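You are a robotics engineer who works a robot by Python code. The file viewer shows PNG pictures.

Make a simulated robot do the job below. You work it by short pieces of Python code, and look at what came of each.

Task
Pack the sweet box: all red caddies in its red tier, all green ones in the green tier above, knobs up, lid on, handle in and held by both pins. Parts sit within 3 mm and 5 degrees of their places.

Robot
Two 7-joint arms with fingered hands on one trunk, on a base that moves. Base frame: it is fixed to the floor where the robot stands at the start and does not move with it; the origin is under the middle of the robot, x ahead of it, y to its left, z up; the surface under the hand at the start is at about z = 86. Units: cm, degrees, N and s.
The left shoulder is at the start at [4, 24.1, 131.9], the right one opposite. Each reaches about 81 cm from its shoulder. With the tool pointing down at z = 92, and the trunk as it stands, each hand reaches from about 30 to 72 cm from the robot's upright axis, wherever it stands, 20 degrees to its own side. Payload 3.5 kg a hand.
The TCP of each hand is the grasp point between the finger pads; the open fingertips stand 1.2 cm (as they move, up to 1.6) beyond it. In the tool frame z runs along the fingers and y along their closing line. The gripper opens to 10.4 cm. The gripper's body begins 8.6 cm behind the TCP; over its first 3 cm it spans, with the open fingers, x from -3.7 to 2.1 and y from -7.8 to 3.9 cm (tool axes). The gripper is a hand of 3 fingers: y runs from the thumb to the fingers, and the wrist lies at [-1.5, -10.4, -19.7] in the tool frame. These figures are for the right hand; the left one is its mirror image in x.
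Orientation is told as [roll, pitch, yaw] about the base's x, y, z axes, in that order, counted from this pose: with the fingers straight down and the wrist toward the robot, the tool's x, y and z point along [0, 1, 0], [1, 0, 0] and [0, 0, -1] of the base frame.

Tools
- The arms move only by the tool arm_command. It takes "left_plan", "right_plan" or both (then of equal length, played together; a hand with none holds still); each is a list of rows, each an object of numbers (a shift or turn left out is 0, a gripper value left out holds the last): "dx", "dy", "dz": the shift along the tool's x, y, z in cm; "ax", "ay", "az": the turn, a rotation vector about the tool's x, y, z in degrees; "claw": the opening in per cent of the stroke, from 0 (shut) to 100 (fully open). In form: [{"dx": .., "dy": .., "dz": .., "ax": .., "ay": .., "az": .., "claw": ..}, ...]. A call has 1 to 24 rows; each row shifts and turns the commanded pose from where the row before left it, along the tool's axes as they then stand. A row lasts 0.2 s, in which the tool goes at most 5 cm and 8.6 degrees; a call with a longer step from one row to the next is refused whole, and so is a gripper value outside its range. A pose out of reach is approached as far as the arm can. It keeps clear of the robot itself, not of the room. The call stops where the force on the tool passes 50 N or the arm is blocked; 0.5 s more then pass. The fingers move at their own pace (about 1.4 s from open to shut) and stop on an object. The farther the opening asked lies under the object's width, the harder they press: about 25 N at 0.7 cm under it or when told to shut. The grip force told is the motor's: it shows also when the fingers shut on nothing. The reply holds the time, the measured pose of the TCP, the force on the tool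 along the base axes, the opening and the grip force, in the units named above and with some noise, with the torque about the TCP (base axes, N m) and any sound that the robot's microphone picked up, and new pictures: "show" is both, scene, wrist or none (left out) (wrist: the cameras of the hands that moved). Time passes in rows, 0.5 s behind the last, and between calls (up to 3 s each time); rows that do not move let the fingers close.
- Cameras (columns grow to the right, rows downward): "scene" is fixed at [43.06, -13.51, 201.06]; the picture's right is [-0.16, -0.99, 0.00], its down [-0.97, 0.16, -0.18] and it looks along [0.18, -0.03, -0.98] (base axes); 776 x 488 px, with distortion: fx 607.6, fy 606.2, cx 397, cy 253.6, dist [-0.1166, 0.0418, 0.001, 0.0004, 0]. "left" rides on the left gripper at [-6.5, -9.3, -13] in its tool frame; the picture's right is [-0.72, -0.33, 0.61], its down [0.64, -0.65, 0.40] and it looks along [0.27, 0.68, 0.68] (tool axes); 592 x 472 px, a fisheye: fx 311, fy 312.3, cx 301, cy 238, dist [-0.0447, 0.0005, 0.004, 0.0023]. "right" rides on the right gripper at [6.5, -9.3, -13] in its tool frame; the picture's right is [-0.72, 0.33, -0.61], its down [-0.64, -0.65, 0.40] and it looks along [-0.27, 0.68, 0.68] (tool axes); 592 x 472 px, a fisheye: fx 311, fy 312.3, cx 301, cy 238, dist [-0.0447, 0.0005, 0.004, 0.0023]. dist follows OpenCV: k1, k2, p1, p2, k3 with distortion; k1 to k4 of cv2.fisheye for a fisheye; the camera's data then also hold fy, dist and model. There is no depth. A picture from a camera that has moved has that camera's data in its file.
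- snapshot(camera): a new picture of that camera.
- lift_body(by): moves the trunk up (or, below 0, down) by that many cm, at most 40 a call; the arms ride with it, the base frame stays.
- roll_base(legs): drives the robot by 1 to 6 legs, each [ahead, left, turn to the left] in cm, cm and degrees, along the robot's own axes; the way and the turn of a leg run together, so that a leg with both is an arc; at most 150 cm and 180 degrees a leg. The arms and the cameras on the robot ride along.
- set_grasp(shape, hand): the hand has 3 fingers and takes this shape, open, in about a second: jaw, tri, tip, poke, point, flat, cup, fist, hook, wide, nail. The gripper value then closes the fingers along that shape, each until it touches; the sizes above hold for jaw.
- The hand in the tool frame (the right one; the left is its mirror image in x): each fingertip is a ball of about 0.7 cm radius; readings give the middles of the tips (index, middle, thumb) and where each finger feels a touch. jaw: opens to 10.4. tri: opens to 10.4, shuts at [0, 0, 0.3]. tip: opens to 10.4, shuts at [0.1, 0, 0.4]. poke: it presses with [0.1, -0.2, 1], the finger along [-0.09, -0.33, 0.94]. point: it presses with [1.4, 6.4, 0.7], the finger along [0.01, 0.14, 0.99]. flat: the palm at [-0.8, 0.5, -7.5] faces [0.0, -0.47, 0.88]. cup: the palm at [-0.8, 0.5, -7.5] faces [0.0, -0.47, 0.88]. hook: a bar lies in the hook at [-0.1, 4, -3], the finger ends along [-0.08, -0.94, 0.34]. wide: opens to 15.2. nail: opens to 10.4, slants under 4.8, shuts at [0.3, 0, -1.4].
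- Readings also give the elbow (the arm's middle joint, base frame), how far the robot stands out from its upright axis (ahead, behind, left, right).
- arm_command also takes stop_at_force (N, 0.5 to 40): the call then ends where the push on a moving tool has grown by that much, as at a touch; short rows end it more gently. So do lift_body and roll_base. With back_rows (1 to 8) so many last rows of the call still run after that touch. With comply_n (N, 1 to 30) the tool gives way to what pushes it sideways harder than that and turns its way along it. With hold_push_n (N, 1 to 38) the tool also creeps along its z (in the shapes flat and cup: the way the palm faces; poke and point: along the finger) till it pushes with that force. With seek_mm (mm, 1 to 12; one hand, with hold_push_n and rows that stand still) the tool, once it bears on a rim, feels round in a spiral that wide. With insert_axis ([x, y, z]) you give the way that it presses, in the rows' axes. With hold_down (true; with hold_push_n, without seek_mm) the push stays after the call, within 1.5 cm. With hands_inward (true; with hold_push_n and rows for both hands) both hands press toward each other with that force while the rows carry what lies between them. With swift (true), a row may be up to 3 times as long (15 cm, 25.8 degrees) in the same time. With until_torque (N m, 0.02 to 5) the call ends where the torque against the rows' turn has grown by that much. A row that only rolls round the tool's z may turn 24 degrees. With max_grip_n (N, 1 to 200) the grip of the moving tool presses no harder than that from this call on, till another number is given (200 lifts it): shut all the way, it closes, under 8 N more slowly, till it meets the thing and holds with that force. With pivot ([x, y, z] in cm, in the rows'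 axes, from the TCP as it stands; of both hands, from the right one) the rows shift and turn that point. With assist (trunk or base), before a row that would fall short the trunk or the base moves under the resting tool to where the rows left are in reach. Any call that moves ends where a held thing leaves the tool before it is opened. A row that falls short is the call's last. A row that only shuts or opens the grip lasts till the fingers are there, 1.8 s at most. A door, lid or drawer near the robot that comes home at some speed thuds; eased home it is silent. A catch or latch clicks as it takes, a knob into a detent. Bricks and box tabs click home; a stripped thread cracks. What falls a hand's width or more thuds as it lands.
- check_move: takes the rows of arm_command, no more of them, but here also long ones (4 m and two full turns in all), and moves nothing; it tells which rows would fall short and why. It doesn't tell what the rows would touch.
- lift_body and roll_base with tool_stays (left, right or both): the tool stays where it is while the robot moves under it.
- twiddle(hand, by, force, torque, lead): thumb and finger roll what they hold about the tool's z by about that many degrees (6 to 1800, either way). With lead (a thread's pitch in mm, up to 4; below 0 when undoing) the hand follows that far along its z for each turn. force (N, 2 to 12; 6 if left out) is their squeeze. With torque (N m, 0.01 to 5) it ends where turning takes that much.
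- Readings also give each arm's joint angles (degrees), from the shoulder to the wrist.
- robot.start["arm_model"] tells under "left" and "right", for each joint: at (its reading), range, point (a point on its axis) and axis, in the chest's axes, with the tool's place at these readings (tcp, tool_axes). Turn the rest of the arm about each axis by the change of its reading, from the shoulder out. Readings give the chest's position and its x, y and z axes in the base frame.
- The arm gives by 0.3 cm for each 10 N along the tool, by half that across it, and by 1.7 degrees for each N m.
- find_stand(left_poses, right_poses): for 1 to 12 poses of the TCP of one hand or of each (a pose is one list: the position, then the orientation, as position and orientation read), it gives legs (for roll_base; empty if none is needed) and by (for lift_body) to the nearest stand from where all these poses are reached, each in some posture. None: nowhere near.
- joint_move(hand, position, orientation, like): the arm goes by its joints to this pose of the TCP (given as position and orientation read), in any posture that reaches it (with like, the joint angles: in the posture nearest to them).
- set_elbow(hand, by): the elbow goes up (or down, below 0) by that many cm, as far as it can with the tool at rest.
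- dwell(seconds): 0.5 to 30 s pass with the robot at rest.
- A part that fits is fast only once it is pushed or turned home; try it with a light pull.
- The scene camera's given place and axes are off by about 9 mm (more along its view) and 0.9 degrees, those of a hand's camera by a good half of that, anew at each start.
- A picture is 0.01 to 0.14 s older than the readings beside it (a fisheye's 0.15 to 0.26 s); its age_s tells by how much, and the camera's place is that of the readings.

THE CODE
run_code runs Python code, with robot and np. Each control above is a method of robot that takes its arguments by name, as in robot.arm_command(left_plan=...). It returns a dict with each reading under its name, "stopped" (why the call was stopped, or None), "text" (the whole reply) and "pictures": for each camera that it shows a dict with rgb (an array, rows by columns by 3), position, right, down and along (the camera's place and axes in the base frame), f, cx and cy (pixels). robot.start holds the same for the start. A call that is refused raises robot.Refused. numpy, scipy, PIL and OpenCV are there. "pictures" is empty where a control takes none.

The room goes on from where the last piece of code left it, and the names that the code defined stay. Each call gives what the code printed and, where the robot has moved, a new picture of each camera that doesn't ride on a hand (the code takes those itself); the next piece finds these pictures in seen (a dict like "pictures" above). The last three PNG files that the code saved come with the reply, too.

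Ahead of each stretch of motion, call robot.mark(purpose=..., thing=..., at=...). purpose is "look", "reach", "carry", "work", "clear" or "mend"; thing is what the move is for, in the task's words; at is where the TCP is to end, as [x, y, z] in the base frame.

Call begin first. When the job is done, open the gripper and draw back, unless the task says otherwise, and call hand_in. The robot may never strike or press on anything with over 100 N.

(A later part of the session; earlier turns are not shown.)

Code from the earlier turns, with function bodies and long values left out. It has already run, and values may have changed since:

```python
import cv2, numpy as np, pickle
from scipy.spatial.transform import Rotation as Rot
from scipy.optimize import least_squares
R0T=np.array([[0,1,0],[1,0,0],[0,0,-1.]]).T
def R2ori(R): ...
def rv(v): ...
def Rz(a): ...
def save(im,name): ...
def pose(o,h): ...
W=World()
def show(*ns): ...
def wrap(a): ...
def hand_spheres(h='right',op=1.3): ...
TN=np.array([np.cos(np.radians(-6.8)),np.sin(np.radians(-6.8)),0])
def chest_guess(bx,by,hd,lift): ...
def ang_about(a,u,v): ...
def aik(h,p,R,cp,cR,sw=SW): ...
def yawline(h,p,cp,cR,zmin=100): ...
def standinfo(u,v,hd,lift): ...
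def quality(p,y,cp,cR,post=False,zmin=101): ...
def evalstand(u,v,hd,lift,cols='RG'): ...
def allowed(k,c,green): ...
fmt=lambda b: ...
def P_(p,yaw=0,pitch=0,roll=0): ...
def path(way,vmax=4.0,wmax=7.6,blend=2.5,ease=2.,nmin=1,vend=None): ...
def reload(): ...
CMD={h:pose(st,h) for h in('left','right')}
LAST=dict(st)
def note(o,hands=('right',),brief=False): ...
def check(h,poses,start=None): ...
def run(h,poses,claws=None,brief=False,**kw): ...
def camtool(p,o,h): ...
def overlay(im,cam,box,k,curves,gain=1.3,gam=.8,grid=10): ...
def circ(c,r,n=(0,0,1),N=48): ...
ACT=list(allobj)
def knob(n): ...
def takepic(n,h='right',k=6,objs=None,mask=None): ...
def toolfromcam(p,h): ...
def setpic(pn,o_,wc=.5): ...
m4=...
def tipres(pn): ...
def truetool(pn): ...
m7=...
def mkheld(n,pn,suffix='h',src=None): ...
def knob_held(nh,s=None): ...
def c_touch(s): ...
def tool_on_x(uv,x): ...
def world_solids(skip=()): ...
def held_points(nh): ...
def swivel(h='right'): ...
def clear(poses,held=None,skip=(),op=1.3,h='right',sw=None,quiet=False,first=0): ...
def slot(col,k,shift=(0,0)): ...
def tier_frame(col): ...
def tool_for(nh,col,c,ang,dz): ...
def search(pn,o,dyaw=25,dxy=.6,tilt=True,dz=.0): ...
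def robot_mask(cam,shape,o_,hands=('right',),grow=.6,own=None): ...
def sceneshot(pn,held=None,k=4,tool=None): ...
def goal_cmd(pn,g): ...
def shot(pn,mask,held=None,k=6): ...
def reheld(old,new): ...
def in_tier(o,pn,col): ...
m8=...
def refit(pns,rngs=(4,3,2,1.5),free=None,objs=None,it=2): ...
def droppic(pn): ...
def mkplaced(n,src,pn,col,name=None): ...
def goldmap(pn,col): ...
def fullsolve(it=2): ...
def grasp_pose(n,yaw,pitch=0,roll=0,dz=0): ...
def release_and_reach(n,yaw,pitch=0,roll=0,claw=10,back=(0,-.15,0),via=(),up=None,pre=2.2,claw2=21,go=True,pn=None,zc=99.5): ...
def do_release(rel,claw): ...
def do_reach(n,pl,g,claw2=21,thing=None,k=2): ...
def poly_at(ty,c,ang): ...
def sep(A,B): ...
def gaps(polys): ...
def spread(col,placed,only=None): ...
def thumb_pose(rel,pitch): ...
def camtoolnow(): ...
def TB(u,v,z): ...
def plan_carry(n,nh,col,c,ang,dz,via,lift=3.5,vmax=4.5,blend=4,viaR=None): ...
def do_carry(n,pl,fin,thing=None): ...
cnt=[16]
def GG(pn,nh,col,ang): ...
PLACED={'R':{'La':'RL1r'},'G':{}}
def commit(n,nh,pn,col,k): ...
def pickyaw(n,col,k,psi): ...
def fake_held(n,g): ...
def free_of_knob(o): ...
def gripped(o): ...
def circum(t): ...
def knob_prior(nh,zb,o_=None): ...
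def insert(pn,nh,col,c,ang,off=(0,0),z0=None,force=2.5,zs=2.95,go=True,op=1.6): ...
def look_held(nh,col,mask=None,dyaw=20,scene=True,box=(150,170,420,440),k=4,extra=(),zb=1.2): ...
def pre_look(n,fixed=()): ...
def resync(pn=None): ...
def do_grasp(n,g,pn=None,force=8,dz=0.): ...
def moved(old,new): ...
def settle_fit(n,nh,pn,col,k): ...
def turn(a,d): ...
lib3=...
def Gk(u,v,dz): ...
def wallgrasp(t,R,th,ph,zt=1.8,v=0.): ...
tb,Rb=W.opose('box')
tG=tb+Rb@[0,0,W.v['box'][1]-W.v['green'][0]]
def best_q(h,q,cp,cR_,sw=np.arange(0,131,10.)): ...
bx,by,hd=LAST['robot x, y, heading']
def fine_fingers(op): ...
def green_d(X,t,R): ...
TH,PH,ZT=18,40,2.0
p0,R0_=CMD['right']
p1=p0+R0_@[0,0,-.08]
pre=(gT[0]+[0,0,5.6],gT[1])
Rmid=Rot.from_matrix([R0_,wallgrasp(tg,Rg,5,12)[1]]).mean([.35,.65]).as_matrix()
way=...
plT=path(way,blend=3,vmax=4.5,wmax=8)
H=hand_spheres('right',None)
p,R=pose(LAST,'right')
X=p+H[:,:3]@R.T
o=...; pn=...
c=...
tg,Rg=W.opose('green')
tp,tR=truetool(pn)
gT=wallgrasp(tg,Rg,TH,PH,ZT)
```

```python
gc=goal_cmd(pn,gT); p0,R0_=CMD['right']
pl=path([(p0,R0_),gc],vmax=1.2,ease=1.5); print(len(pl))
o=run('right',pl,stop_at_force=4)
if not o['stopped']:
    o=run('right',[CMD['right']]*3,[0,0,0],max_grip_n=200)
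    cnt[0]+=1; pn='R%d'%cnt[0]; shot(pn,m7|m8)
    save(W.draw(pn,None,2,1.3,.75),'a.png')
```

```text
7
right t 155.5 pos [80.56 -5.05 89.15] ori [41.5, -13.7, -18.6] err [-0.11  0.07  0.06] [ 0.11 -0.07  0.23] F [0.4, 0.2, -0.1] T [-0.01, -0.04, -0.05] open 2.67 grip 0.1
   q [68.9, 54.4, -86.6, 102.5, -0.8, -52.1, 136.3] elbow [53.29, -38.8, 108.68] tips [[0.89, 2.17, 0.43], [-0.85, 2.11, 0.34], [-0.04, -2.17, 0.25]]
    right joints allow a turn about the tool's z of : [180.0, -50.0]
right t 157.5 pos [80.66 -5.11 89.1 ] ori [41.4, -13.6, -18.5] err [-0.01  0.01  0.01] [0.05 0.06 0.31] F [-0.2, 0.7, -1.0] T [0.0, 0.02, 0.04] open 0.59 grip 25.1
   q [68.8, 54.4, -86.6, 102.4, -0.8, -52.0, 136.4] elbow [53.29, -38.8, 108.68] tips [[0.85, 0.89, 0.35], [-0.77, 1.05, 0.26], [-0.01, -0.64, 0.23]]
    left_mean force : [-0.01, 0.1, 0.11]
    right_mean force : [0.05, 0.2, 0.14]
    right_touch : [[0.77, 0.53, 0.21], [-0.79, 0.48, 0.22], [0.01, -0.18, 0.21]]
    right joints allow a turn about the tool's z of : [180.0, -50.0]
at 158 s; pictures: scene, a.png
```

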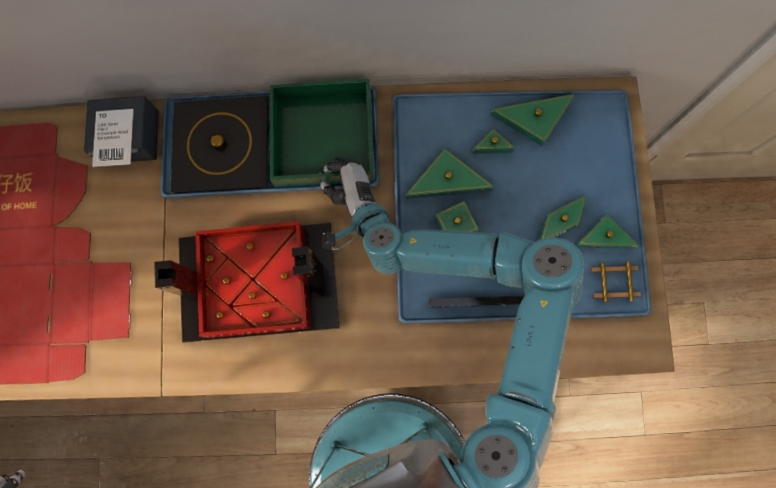

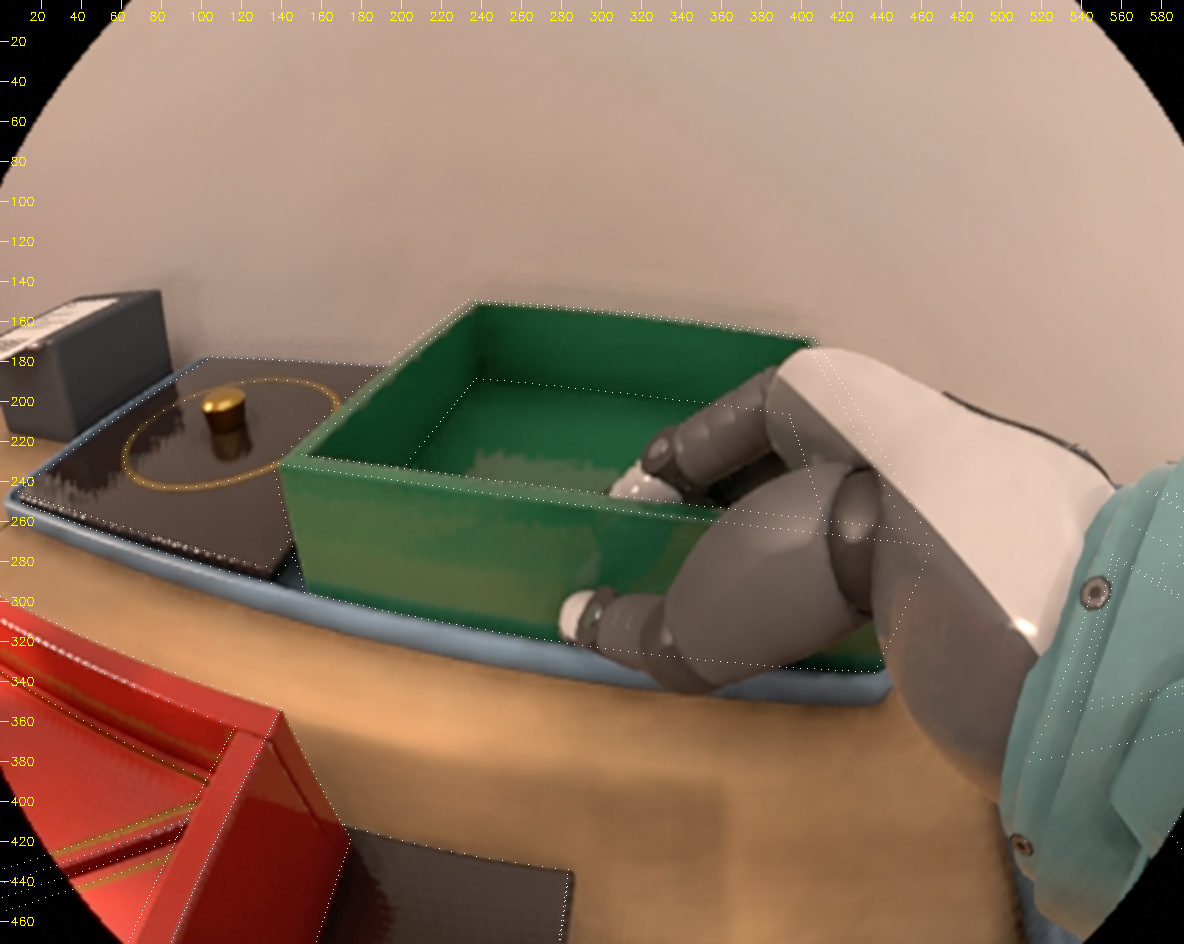

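```python
W.sg['pic:'+pn][:]=.12; refit([pn],(3,2,1.3),free=['pic:'+pn]); show('pic:'+pn)
nh=mkheld('green',pn); W.obj[nh]['shape']=W.obj['green']['shape']; print(W.v['pose:'+nh], W.obj[nh])
robot.mark(purpose='carry',thing='green tier',at=[float(x) for x in wallgrasp(tG,Rb,TH,PH,ZT)[0]])
p0,R0_=CMD['right']
o=run('right',[(p0+[0,0,z],R0_) for z in(.15,.45,.9,1.4,1.9,2.3,2.5,2.5,2.5,2.5)])
ACT.remove('green')
cnt[0]+=1; pn='R%d'%cnt[0]; nh=reheld(nh,'greenh%d'%cnt[0]); shot(pn,m7|m8,nh)
save(W.draw(pn,None,2,1.3,.75),'a.png')
```

```text
pic:R41 [-0.11 -0.02  0.08  0.11 -0.1  -0.19] +- [0.02 0.02 0.02 0.04 0.04 0.03]
[  8.49  -1.31  -4.92  -0.21 -39.6   17.22] {'geom': <function g_green at 0x7fed7e14bd80>, 'shape': ['tier', 'green'], 'zref': [], 'hand': True}
right t 159.6 pos [80.61 -5.11 91.54] ori [41.5, -13.6, -18.8] err [-0.06  0.01 -0.05] [0.14 0.03 0.03] F [0.2, 0.8, -3.4] T [0.03, 0.23, 0.1] open 0.58 grip 24.8
   q [72.4, 55.6, -87.2, 105.1, 3.3, -53.9, 134.3] elbow [53.4, -39.03, 110.21] tips [[0.78, 1.06, 0.42], [-0.79, 0.85, 0.39], [0.12, -0.7, 0.2]]
    left_mean force : [0.08, -0.19, 0.24]
    right_mean force : [0.03, 0.07, -2.21]
    right_touch : [[0.84, 0.6, 0.14], [-0.77, 0.45, 0.08], [0.05, -0.25, 0.38]]
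    right joints allow a turn about the tool's z of : [140.0, -50.0]
at 160 s; pictures: scene, a.png
```

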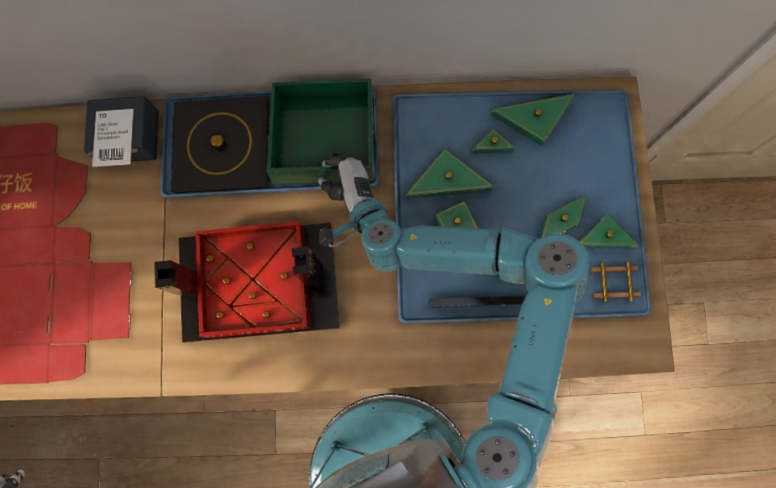

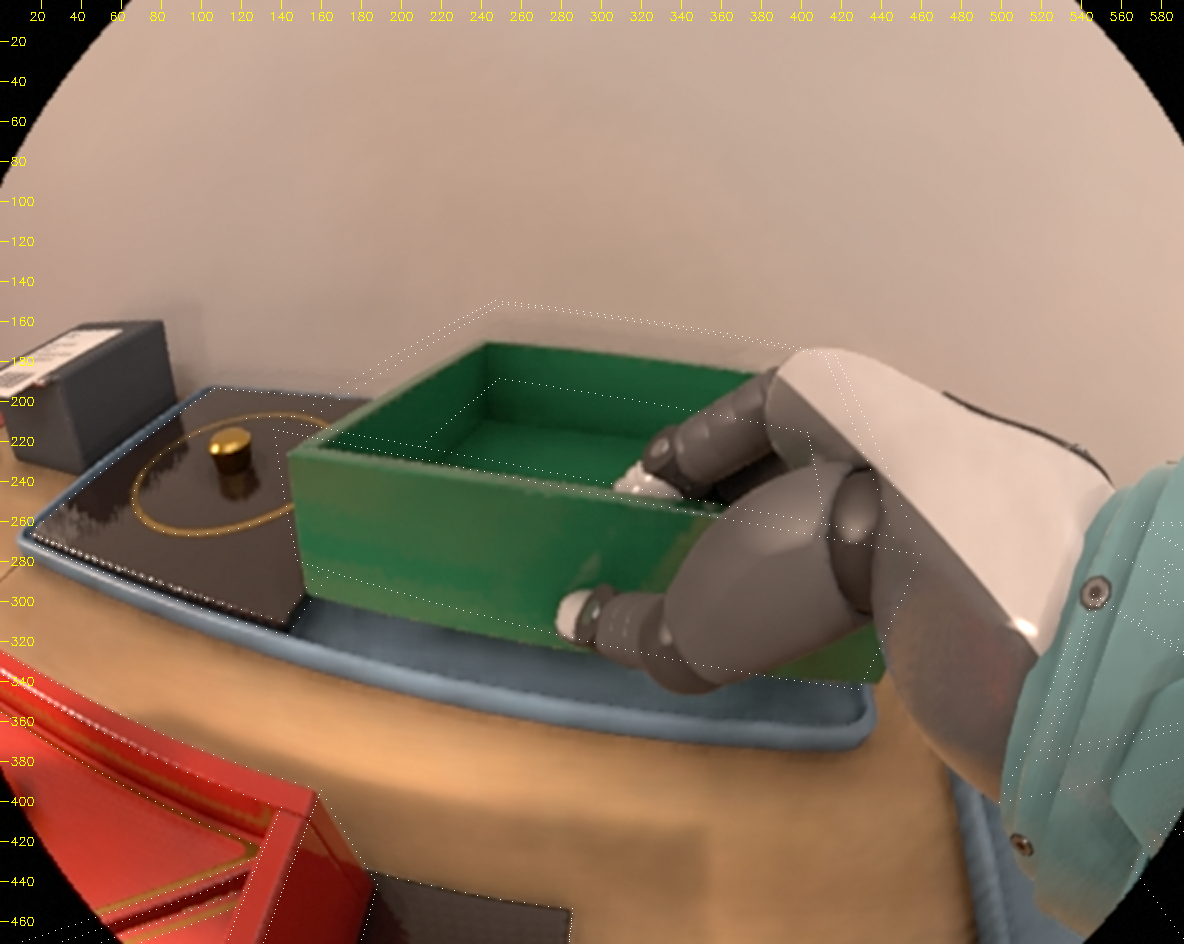

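```python
lib3=lib3.replace("tp,tR=s.pic[pn]['tool']; B=tR@R0T.T; return tp+B@t,B@R","tp,tR=s.pic[pn]['tool']; B=tR@O.get('RT',R0T).T; return tp+B@t,B@R")
open('lib3.py','w').write(lib3)
def _opose(s,o,pn=None):
    O=s.obj[o]; v=s.v['pose:'+o]; t=v[:3].copy()
    for z in O.get('zref',[]): t[2]+=s.v[z[0]][z[1]]*(z[2] if len(z)>2 else 1)
    R=rv([v[4],v[5],0])@Rz(v[3])
    if O.get('hand') and pn is not None:
        tp,tR=s.pic[pn]['tool']; B=tR@O.get('RT',R0T).T; return tp+B@t,B@R
    return t,R
type(W).opose=_opose
def RT(o): return W.obj[o].get('RT',R0T)
def ypr(R):
    yaw=np.degrees(np.arctan2(R[1,0]-R[0,1],R[0,0]+R[1,1])); return yaw,np.degrees(Rot.from_matrix(R@Rz(-yaw)).as_rotvec())[:2]
def mkheld2(n,pn,name,tool=None):
    tp,tR=tool or truetool(pn); t,R=W.opose(n)
    W.obj[name]=dict(W.obj[n],hand=True,zref=[],RT=R.T@tR); W.par('pose:'+name,[*(R.T@(t-tp)),0,0,0],[1,1,1,10,10,10]); return name
def worldpose(o,pn=None,tool=None):
    t,R=W.opose(o,None)
    if W.obj[o].get('hand'):
        tp,tR=tool or truetool(pn); B=tR@RT(o).T; t,R=tp+B@t,B@R
    return t,R
def rel(o,pn,frame):
    t,R=worldpose(o,pn); t0,R0_=frame; y,tl=ypr(R0_.T@R); return R0_.T@(t-t0),round(y,2),tl
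def tool_at(nh,tw,Rw):
    th,Rh=W.opose(nh); B=Rw@Rh.T; return tw-B@th,B@RT(nh)
def held_points(nh):
    t,R=W.opose(nh); E=W.obj[nh]['geom'](W.v,W.obj[nh])['E']; X=(E[:,:1]+(E[:,1:]-E[:,:1])*np.linspace(0,1,9 if 'RT' not in W.obj[nh] else 25)[None,:,None]).reshape(-1,3)
    return (X@R.T+t)@RT(nh)
mkheld2('green','R41','greenh'); mkheld2('green','R41',nh)
refit([pn],(3,2,1.3),free=['pic:'+pn],objs=ACT); show('pic:'+pn)
def ptfit(pn,o,pts,extra=()):
    v0=W.v['pose:'+o].copy()
    def f(x):
        W.v['pose:'+o]=v0+x; t,R=W.opose(o,pn); c=W.cam(pn,bool(W.obj[o].get('hand')))
        return np.r_[np.concatenate([c.proj(R@np.array(X)+t)-uv for X,uv in pts]),x/[1,1,1,10,10,10]]
    r=least_squares(f,np.zeros(6)); f(r.x); W.m['pose:'+o]=W.v['pose:'+o].copy(); return r.fun.round(1)
print(ptfit(pn,nh,[((-9.76,9.76,5.64),(144.5,226)),((-9.76,9.76,.48),(153,296)),((9.76,9.76,5.64),(242,170)),((-9.76,-9.76,.48),(440,341))]))
refit([pn],(4,3,2,1.3),free=['pose:'+nh],objs=[nh])
sn='S%d'%cnt[0]; sceneshot(sn,nh,tool=truetool(pn)); refit([sn],(2.5,1.5,1.2),free=['pose:'+nh],objs=[nh]); refit([pn],(2,1.3),free=['pose:'+nh],objs=[nh])
show('pose:greenh','pose:'+nh); print(rel(nh,pn,(tg,Rg)))
t,R=worldpose(nh,pn); print('foot corners above tray',[(t+R@[a,b,0])[2].round(2)-W.v['ztray'][0].round(2) for a in(-9,9) for b in(-9,9)])
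save(W.draw(pn,(100,130,480,380),3,1.3,.75),'a.png'); save(W.draw(sn,(250,60,420,230),6,1.3,.75),'b.png')
```

```text
pic:R42 [ 0.15  0.01  0.08 -0.07 -0.31 -0.06] +- [0.02 0.03 0.03 0.06 0.05 0.06]
[-0.6  0.1  0.8 -0.6 -0.4  0.1  0.2  0.2 -0.3 -0.3 -1.3 -0.2 -0.   0.7]
pose:greenh [ 9.6   0.36 -2.42  0.    0.    0.  ] +- 0
pose:greenh42 [ 9.21  0.24 -3.61 -1.    0.12  7.42] +- [0.01 0.01 0.01 0.07 0.08 0.04]
(array([-0.24, -0.2 ,  1.07]), np.float64(-1.21), array([0.37, 7.76]))
foot corners above tray [np.float64(2.259999999999991), np.float64(2.319999999999993), np.float64(-0.1700000000000017), np.float64(-0.10999999999999943)]
at 160 s; pictures: a.png, b.png
```

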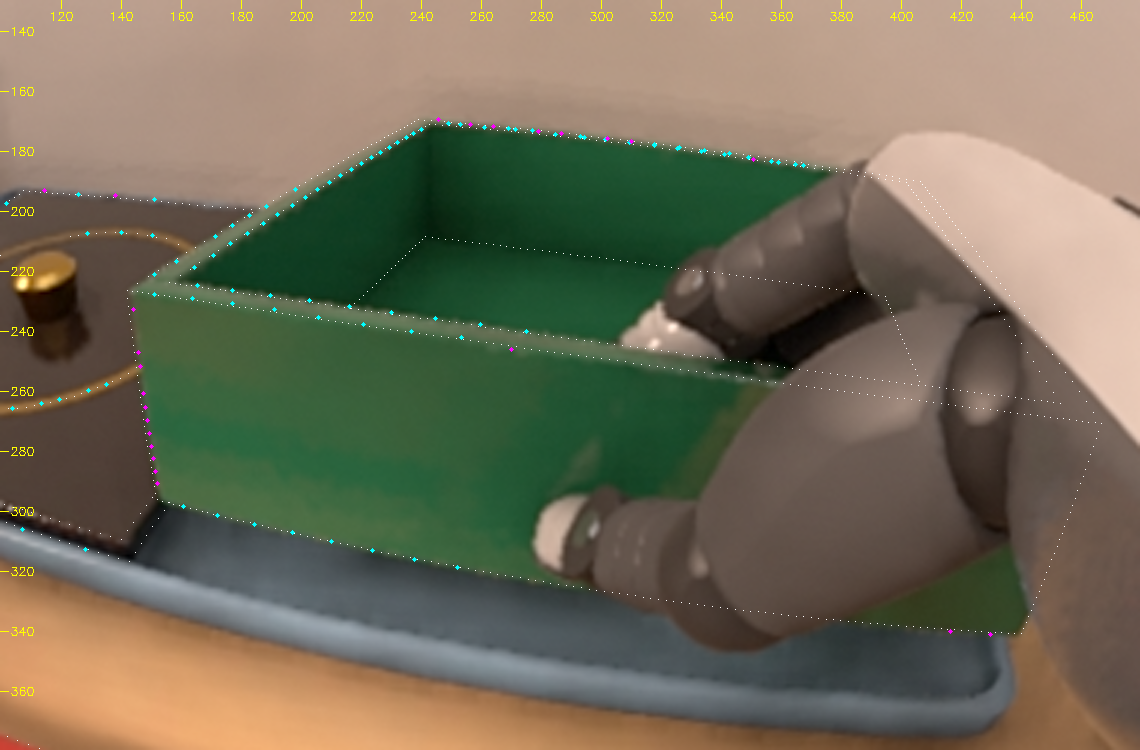

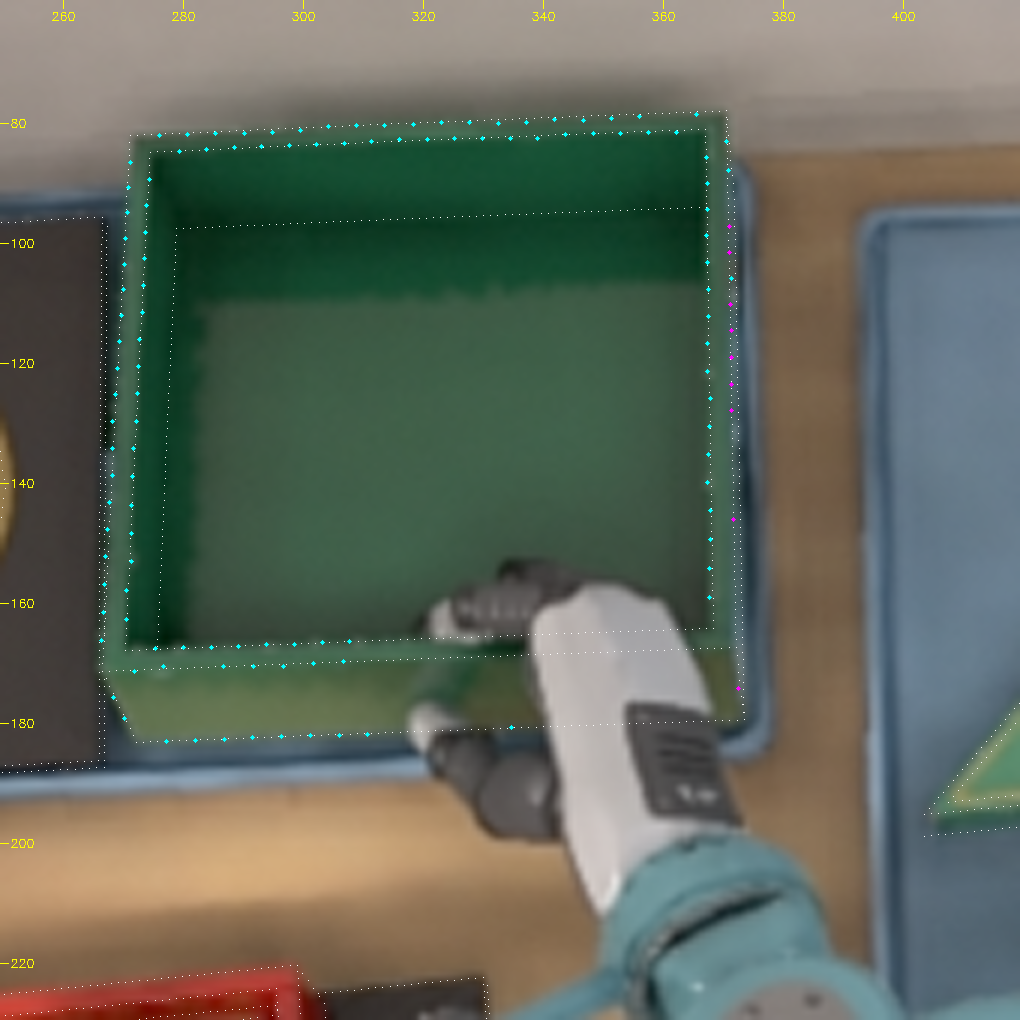

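```python
r=robot.snapshot(camera='right'); print([k for k in r if k!='pictures']); print(r['text'][:600])
```

```text
['stopped', 'text', 'taken']
taken
at 160 s; pictures: none, as the robot has not moved
```

```python
p0,R0_=CMD['right']
o=run('right',[(p0+[0,0,z],R0_) for z in(.2,.6,1.1,1.6,1.9,2.,2.,2.,2.,2.)])
def look_big(nh,base,mask=None,box=(100,130,480,400),sbox=None,frame=None,rngs=(5,3,2,1.3),picsg=.12):
    cnt[0]+=1; pn='R%d'%cnt[0]; sn='S%d'%cnt[0]; new=reheld(nh,base+'h%d'%cnt[0]); shot(pn,(m7|m8) if mask is None else mask,new); W.sg['pic:'+pn][:]=picsg
    refit([pn],(3,2,1.3),free=['pic:'+pn],objs=ACT)
    refit([pn],rngs,free=['pose:'+new],objs=[new])
    sceneshot(sn,new,tool=truetool(pn)); refit([sn],(2.5,1.5,1.2),free=['pose:'+new],objs=[new]); refit([pn],(2,1.3),free=['pose:'+new],objs=[new])
    show('pic:'+pn,'pose:'+new)
    if frame is not None: print('rel',rel(new,pn,frame))
    save(W.draw(pn,box,3,1.3,.75),'a.png')
    if sbox: save(W.draw(sn,sbox,6,1.3,.75),'b.png')
    return pn,new
pn,nh=look_big(nh,'green',sbox=(250,60,420,230),frame=(tg,Rg))
t,R=worldpose(nh,pn); print('foot corners above tray',np.array([(t+R@[a,b,0])[2]-W.v['ztray'][0] for a in(-9,9) for b in(-9,9)]))
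```

```text
right t 161.9 pos [80.8  -5.02 93.5 ] ori [41.5, -13.6, -18.8] err [ 0.13  0.1  -0.09] [0.14 0.03 0.03] F [-1.0, 0.6, -2.0] T [0.04, 0.21, 0.01] open 0.58 grip 25.4
   q [74.3, 56.8, -86.1, 107.3, 6.6, -55.3, 131.7] elbow [53.49, -39.59, 110.84] tips [[0.75, 1.09, 0.38], [-0.79, 0.76, 0.18], [0.25, -0.76, 0.23]]
    left_mean force : [0.29, -0.04, 0.02]
    right_mean force : [-0.81, 0.12, -2.35]
    right_touch : [[0.92, 0.83, 0.33], [-0.7, 0.24, 0.12], [0.08, -0.3, 0.32]]
    right joints allow a turn about the tool's z of : [130.0, -60.0]
pic:R43 [-0.    0.05  0.06 -0.04 -0.14  0.09] +- [0.03 0.04 0.03 0.07 0.05 0.07]
pose:greenh43 [  8.54  -1.28  -3.08 -14.15  -5.19   8.  ] +- [0.02 0.02 0.03 0.14 0.14 0.07]
rel (array([-1.  , -1.76,  3.63]), np.float64(-14.61), array([-4.89,  8.25]))
foot corners above tray [5.75 3.62 3.64 1.51]
at 162 s; pictures: scene, a.png, b.png
```

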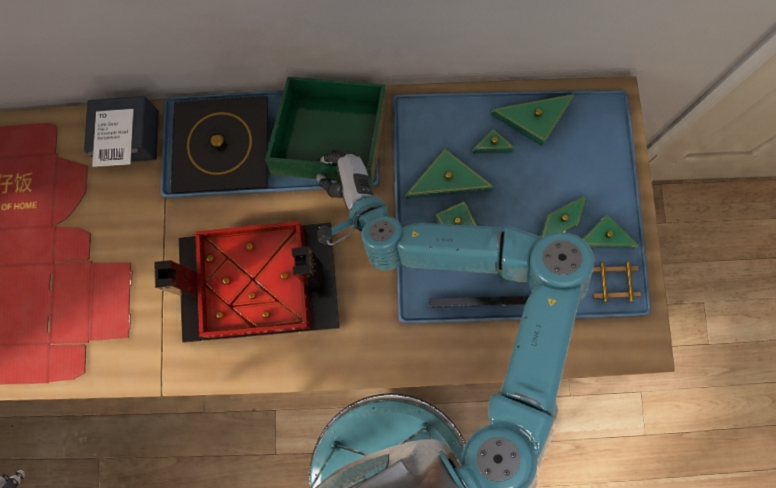

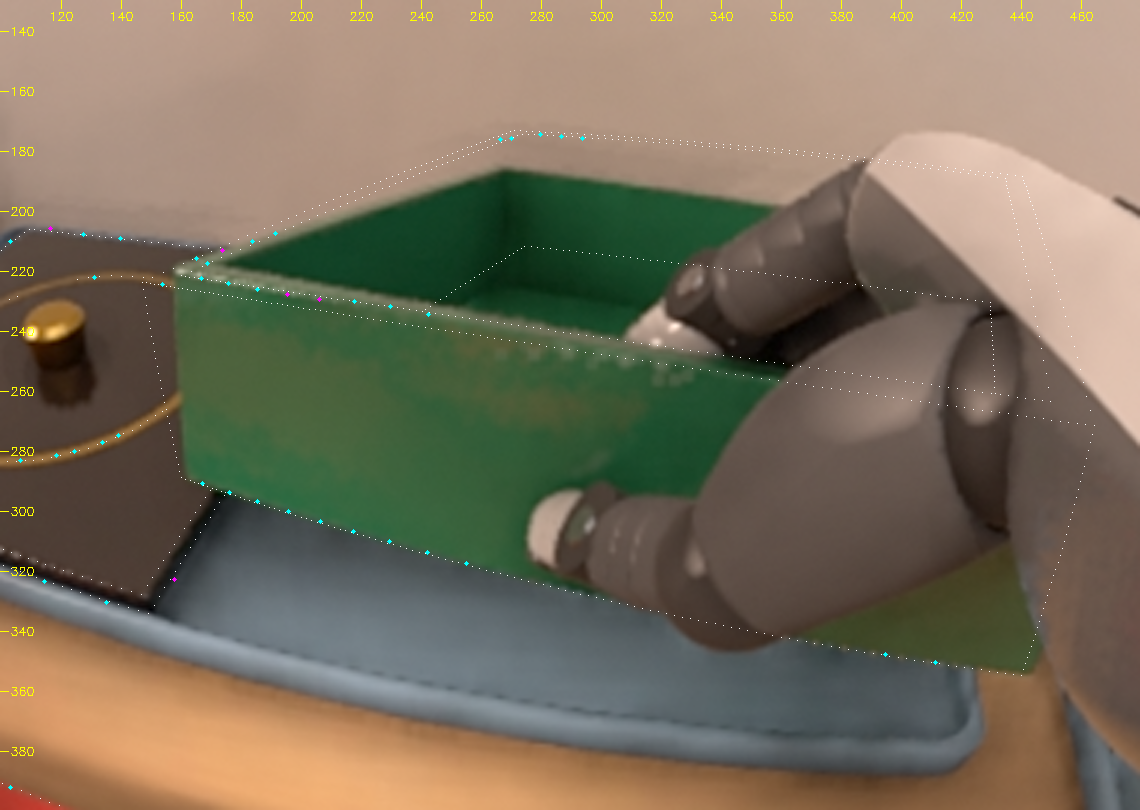

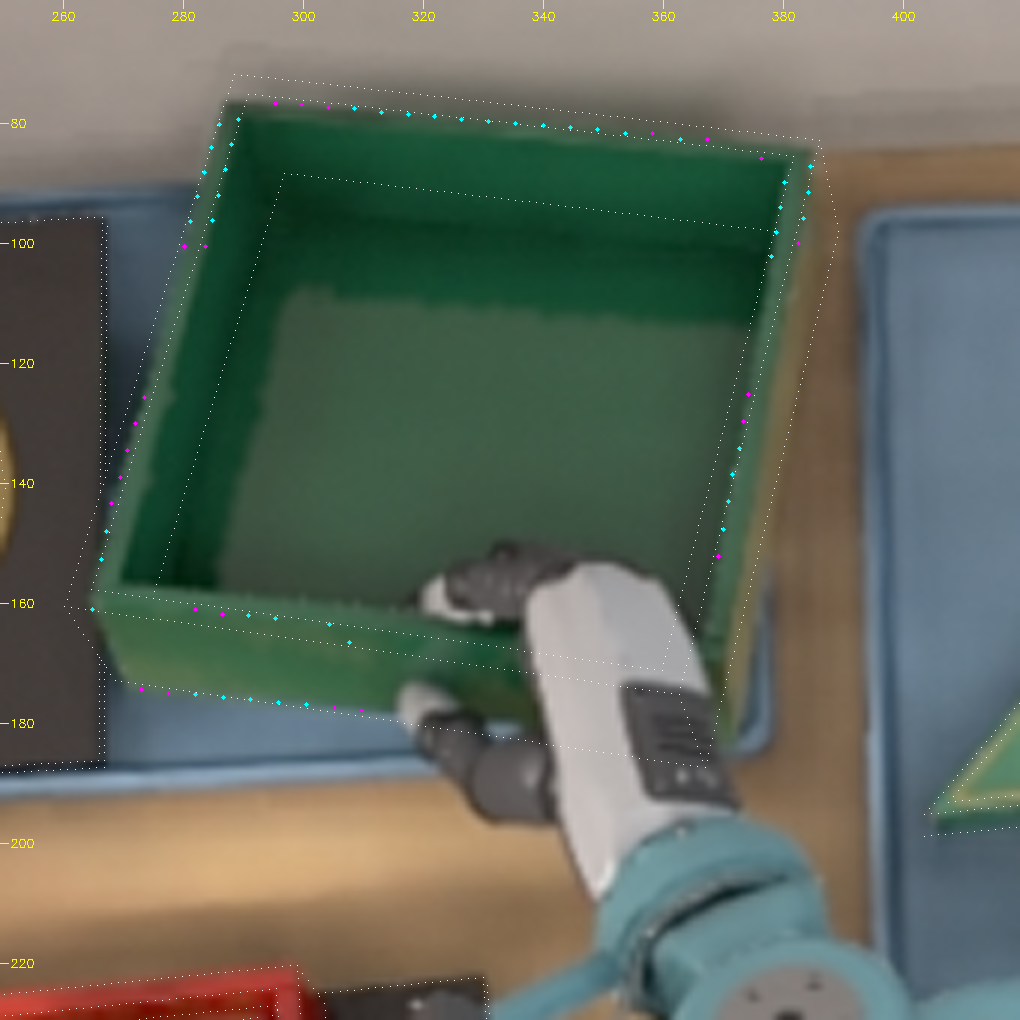

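```python
sn='S%d'%cnt[0]
def ptfit2(o,obs):
    v0=W.v['pose:'+o].copy()
    def f(x):
        W.v['pose:'+o]=v0+x; r=[]
        for pn_,pts in obs.items():
            t,R=W.opose(o,pn_); c=W.cam(pn_,bool(W.obj[o].get('hand'))); r+=[c.proj(R@np.array(X)+t)-uv for X,uv in pts]
        return np.r_[np.concatenate(r),x/[2,2,2,20,20,20]]
    r=least_squares(f,np.zeros(6)); f(r.x); W.m['pose:'+o]=W.v['pose:'+o].copy(); return r.fun.round(1)
print(ptfit2(nh,{pn:[((-9.76,9.76,5.64),(157.5,219.5)),((-9.76,9.76,.48),(161,289)),((9.07,9.07,5.64),(268,186)),((-9.76,-9.76,.48),(444,354))],
  sn:[((9.76,9.76,5.64),(287,76.5)),((9.76,-9.76,5.64),(385.5,85)),((-9.76,9.76,5.64),(264.5,160.5)),((-9.76,9.76,.48),(270.5,173.5))]}))
refit([pn,sn],(2,1.5,1.2),free=['pose:'+nh],objs=[nh]); show('pose:'+nh); print(rel(nh,pn,(tg,Rg)))
t,R=worldpose(nh,pn); print('foot corners above tray',np.array([(t+R@[a,b,0])[2]-W.v['ztray'][0] for a in(-9,9) for b in(-9,9)]))
print('far rim corners u',[(t+R@[9.76,b,5.64])@TN for b in(-9.76,9.76)], 'before',(tg+Rg@[9.76,0,0])@TN)
tp,tR=truetool(pn); print('tips in tier',(tp+np.array(LAST['right_fingertips'])@tR.T-t)@R); print('wall normal in tool',tR.T@R[:,0],'rim dir',tR.T@R[:,1], 'up',tR.T@R[:,2])
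F=fine_fingers(.3); print({k:float(green_d(np.c_[tp+v[:,:3]@tR.T,v[:,3]],t,R)) for k,v in F.items()})
save(W.draw(pn,(100,130,480,400),3,1.3,.75),'a.png'); save(W.draw(sn,(250,60,420,230),6,1.3,.75),'b.png')
```

```text
[-0.8 -0.1  0.4 -0.3  0.3  0.5  0.1  0.4 -0.2 -0.3 -0.4 -0.9  0.4 -0.8  0.2  0.8  0.1  0.1 -0.7  0.2  0.3  0.2]
pose:greenh43 [ 8.73 -1.12 -4.36 -9.5   0.12 12.77] +- [0.01 0.01 0.01 0.08 0.08 0.04]
(array([-0.81, -1.6 ,  2.35]), np.float64(-9.96), array([ 0.46, 12.98]))
foot corners above tray [4.63 4.08 0.62 0.07]
far rim corners u [np.float64(98.43840580083577), np.float64(101.76579135202907)] before 100.04165683650578
tips in tier [[ -8.63   0.31   3.02]
 [ -8.58  -0.94   2.05]
 [-10.2   -0.08   1.99]]
wall normal in tool [-0.27  0.9   0.35] rim dir [ 0.73 -0.05  0.68] up [ 0.62  0.44 -0.65]
{'idxtip': -0.43, 'idx': -0.24, 'midtip': 0.07, 'mid': -0.02, 'thumbtip': -0.23}
at 162 s; pictures: a.png, b.png
```

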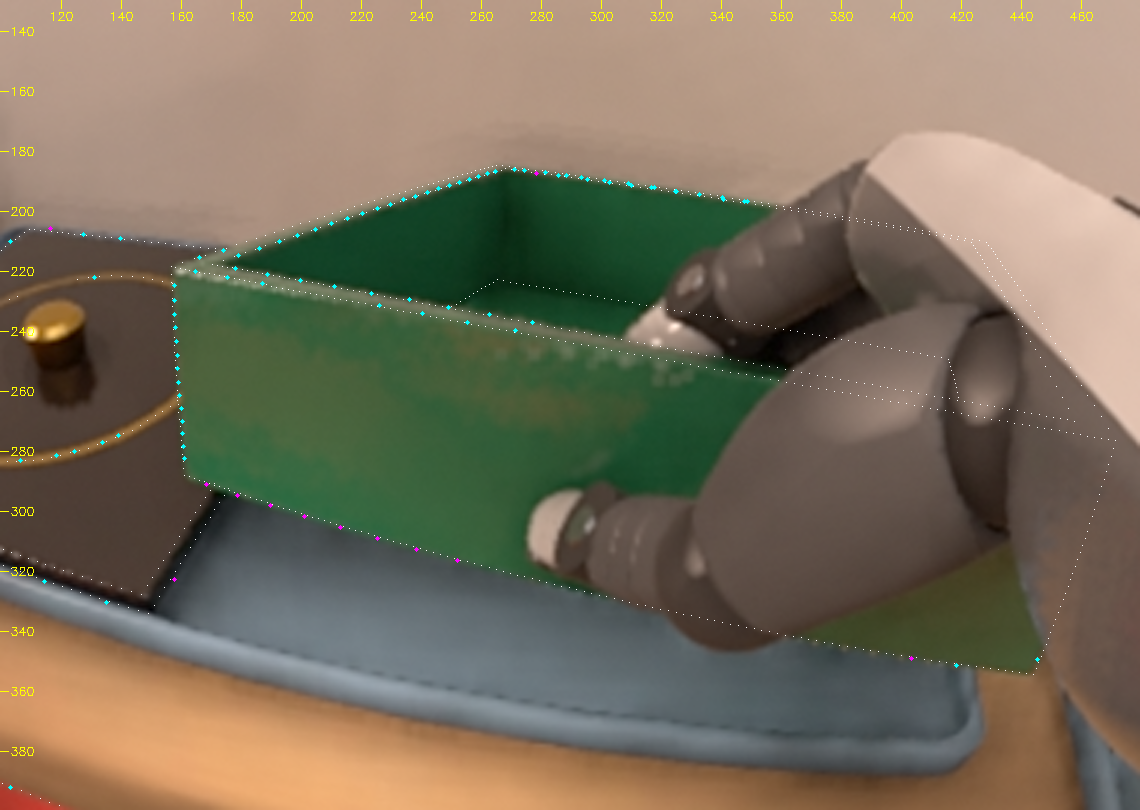

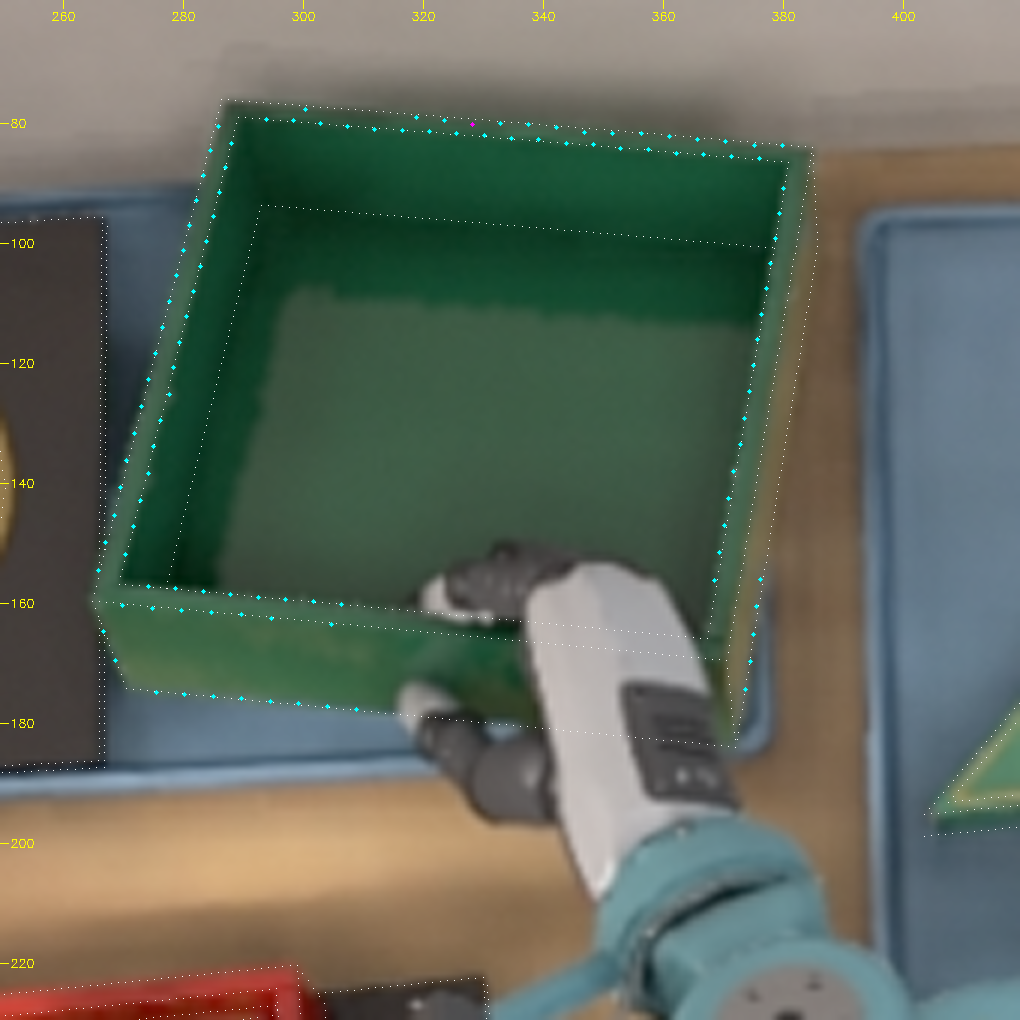

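```python
t,R=worldpose(nh,pn); D=Rg@R.T; p0,R0_=CMD['right']
goal=(p0+[0,0,3.]-1.0*TN,D@R0_); print(R2ori(goal[1]))
pl=path([(p0,R0_),goal],vmax=.8,wmax=2.6,ease=2); print(len(pl)); clear(pl,nh,op=0); check('right',pl)
for lift in(-2,2,6):
    c_,R_=chest_guess(bx,by,hd,lift); print('lift',lift)
    for nm,dz in(('hov',14),('place',0)):
        q=tool_at(nh,tG+[0,0,dz],Rb); r=best_q('right',q,c_,R_)
        if r is None: print('  ',nm,None); continue
        i=np.argmax(r[1]); print('  ',nm,r[1].round(),'best',r[0][i].round(),'elbow',r[2][i].round(),'wrist',r[3].round())
```

```text
[ 43.85 -26.45  -9.7 ]
9
clear {'tips': (4.09, 'RL2p0', 3), 'hand': (1.63, 'box13', 0), 'held': (0.67, 'wall', 0), 'arm': (8.36, 'box12', 0)} swivel 90.0 min joint margin 33
check: every row is in reach
lift -2
   hov [14. 14. 14. 14. 14. 14. 14. 14. 13. 11. 10.  9. -1. -6.] best [  5.  -1. -42. 130. -39. -65.  70.] elbow [ 27. -22. 100.] wrist [ 37.  -1. 116.]
   place [28. 34. 35. 35. 35. 35. 33. 28. 23. 16.  8.  0. -8. -2.] best [ 10.  16. -56. 109. -53. -58. 110.] elbow [ 32. -29. 100.] wrist [ 37.  -1. 102.]
lift 2
   hov [21. 21. 21. 21. 21. 21. 21. 21. 18. 15. 14.  7. -2. -5.] best [  1.   1. -40. 123. -41. -57.  75.] elbow [ 26. -24. 104.] wrist [ 37.  -1. 116.]
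   place [27. 33. 37. 41. 43. 38. 32. 26. 20. 13.  6. -2. -6. -4.] best [ 22.  20. -74.  99. -51. -65. 128.] elbow [ 38. -29. 107.] wrist [ 37.  -1. 102.]
lift 6
   hov [25. 28. 28. 28. 28. 28. 28. 27. 23. 20. 14.  5. -4. -4.] best [  4.   8. -45. 116. -44. -56.  90.] elbow [ 28. -27. 108.] wrist [ 37.  -1. 116.]
   place [26. 31. 35. 38. 36. 31. 26. 21. 15.  9.  3. -4. -5. -5.] best [ 13.  15. -64.  88. -61. -54. 131.] elbow [ 33. -28. 109.] wrist [ 37.  -1. 102.]
at 162 s; pictures: scene
```

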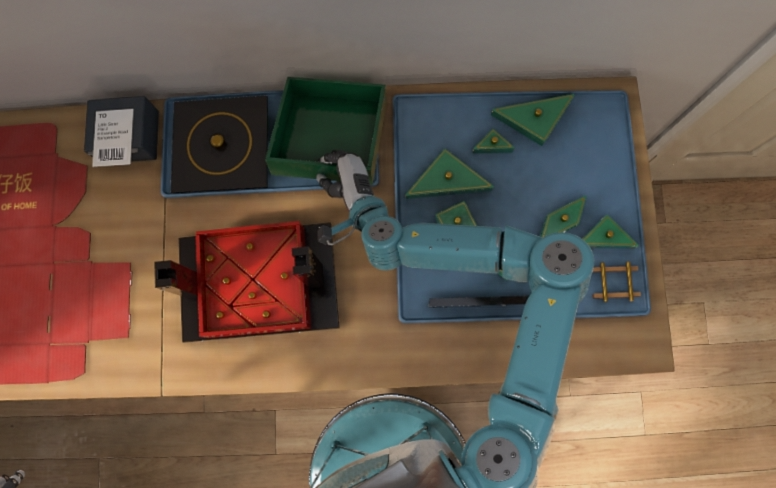

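```python
o=run('right',pl+[pl[-1]]*4)
pn,nh=look_big(nh,'green',sbox=(250,50,420,220),frame=(tg,Rg))
```

```text
right t 164.6 pos [79.85 -5.08 96.52] ori [43.8, -26.3, -9.8] err [ 0.17 -0.08 -0.07] [-0.02  0.16 -0.13] F [0.3, 0.2, -3.2] T [0.04, 0.3, -0.01] open 0.56 grip 25.0
   q [70.4, 61.8, -84.4, 110.6, -11.8, -45.9, 134.4] elbow [51.6, -42.1, 110.84] tips [[0.89, 1.04, 0.42], [-0.88, 0.69, 0.22], [0.22, -0.73, 0.24]]
    left_mean force : [-0.05, -0.11, 0.24]
    right_mean force : [-0.11, -0.58, -2.8]
    right_touch : [[0.95, 0.82, 0.12], [-0.7, 0.32, 0.08], [0.08, -0.32, 0.27]]
    right joints allow a turn about the tool's z of : [130.0, -40.0]
pic:R44 [ 0.17 -0.03  0.01  0.02  0.02  0.11] +- [0.02 0.03 0.03 0.04 0.05 0.05]
pose:greenh44 [ 8.64 -1.14 -4.45 -9.64 -0.71 13.56] +- [0.01 0.01 0.01 0.07 0.08 0.04]
rel (array([-0.93,  0.02,  7.29]), np.float64(-0.12), array([-0.86,  0.59]))
at 165 s; pictures: scene, a.png, b.png
```

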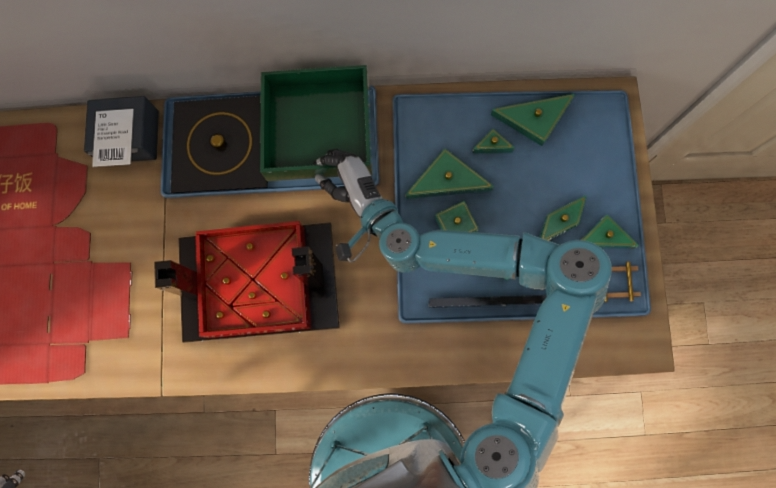

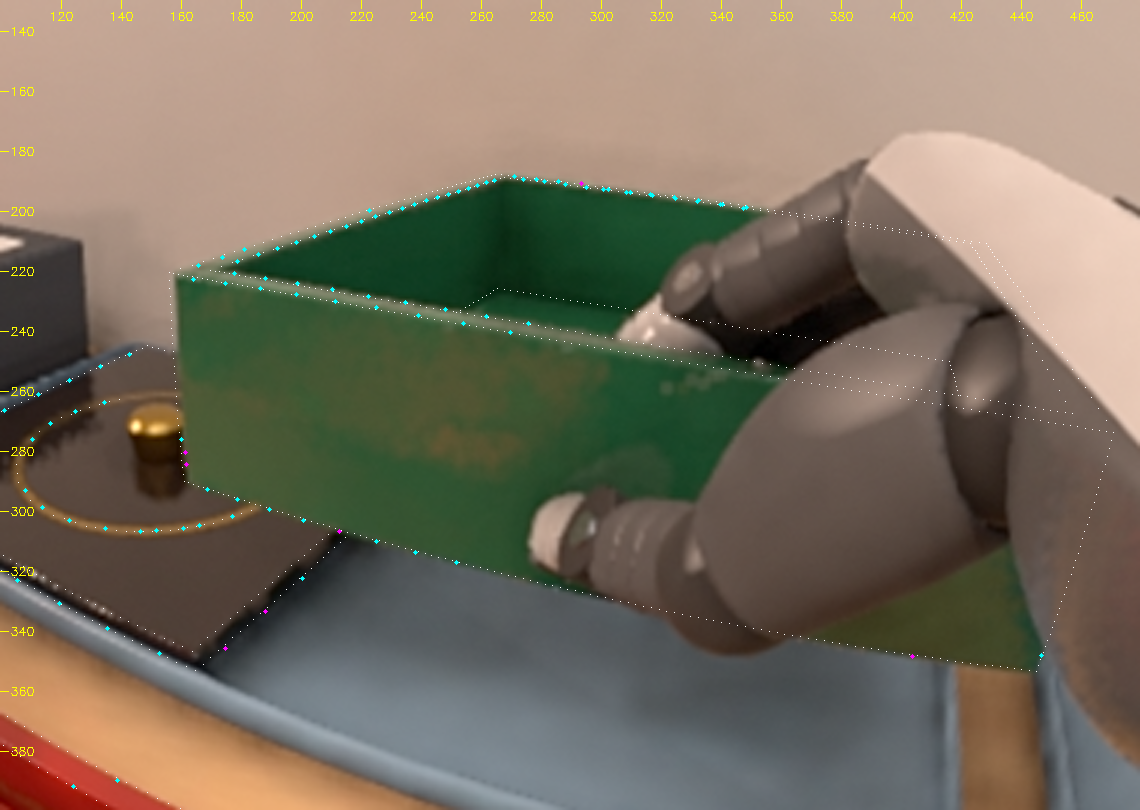

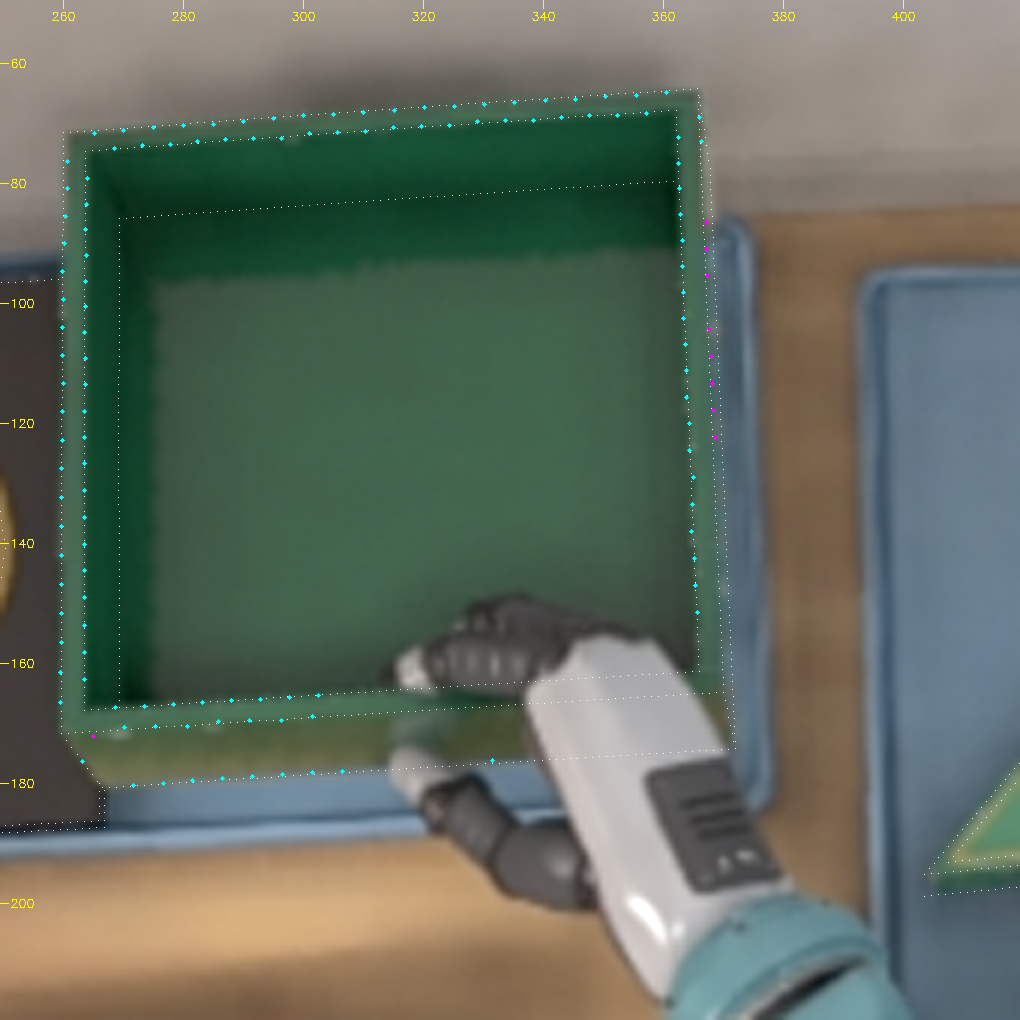

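```python
o=robot.lift_body(by=14,stop_at_force=15); CMD['right']=(CMD['right'][0]+[0,0,14],CMD['right'][1]); note(o); print(o['chest position'],o['left_position'],o['left_orientation'])
CMD['left']=pose(o,'left')
resync()
tb,Rb=W.opose('box'); tG=tb+Rb@[0,0,W.v['box'][1]-W.v['green'][0]]
hv=tool_at(nh,np.r_[tG[:2],tb[2]+18.6+1.0],Rb); p0,R0_=CMD['right']
pl=path([(p0,R0_),(p0+(hv[0]-p0)*.5+[0,0,1.2],None),(hv[0]+[0,0,1.2],hv[1]),hv],vmax=2.8,wmax=3,ease=3.5,blend=2); print(len(pl),hv[0]); clear(pl,nh,op=0); check('right',pl)
```

```text
right t 174.2 pos [ 79.71  -5.04 110.56] ori [43.8, -26.3, -9.8] err [ 0.03 -0.04 -0.03] [-0.02  0.16 -0.13] F [-0.5, -0.1, -2.3] T [0.02, 0.31, -0.01] open 0.51 grip 25.3
   q [31.8, 43.5, -33.3, 102.9, 2.3, -40.4, 90.2] elbow [44.76, -38.31, 113.3] tips [[0.93, 0.98, 0.35], [-1.07, 0.82, 0.32], [-0.17, -0.77, 0.2]]
    right_touch : [[1.08, 0.64, 0.14], [-0.81, 0.37, 0.03], [-0.14, -0.3, 0.35]]
[14.46, -3.79, 132.5] [31.63, 44.19, 123.04] [-0.1, 0.1, 37.0]
resync [-0.01  0.03 -0.05]
15 [ 54.26  11.27 108.35]
clear {'tips': (4.63, 'box12', 6), 'hand': (5.42, 'box12', 6), 'held': (1.5, 'box12', 14), 'arm': (13.5, 'box13', 4)} swivel 54.0 min joint margin 16
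check: every row is in reach
at 174 s; pictures: scene
```

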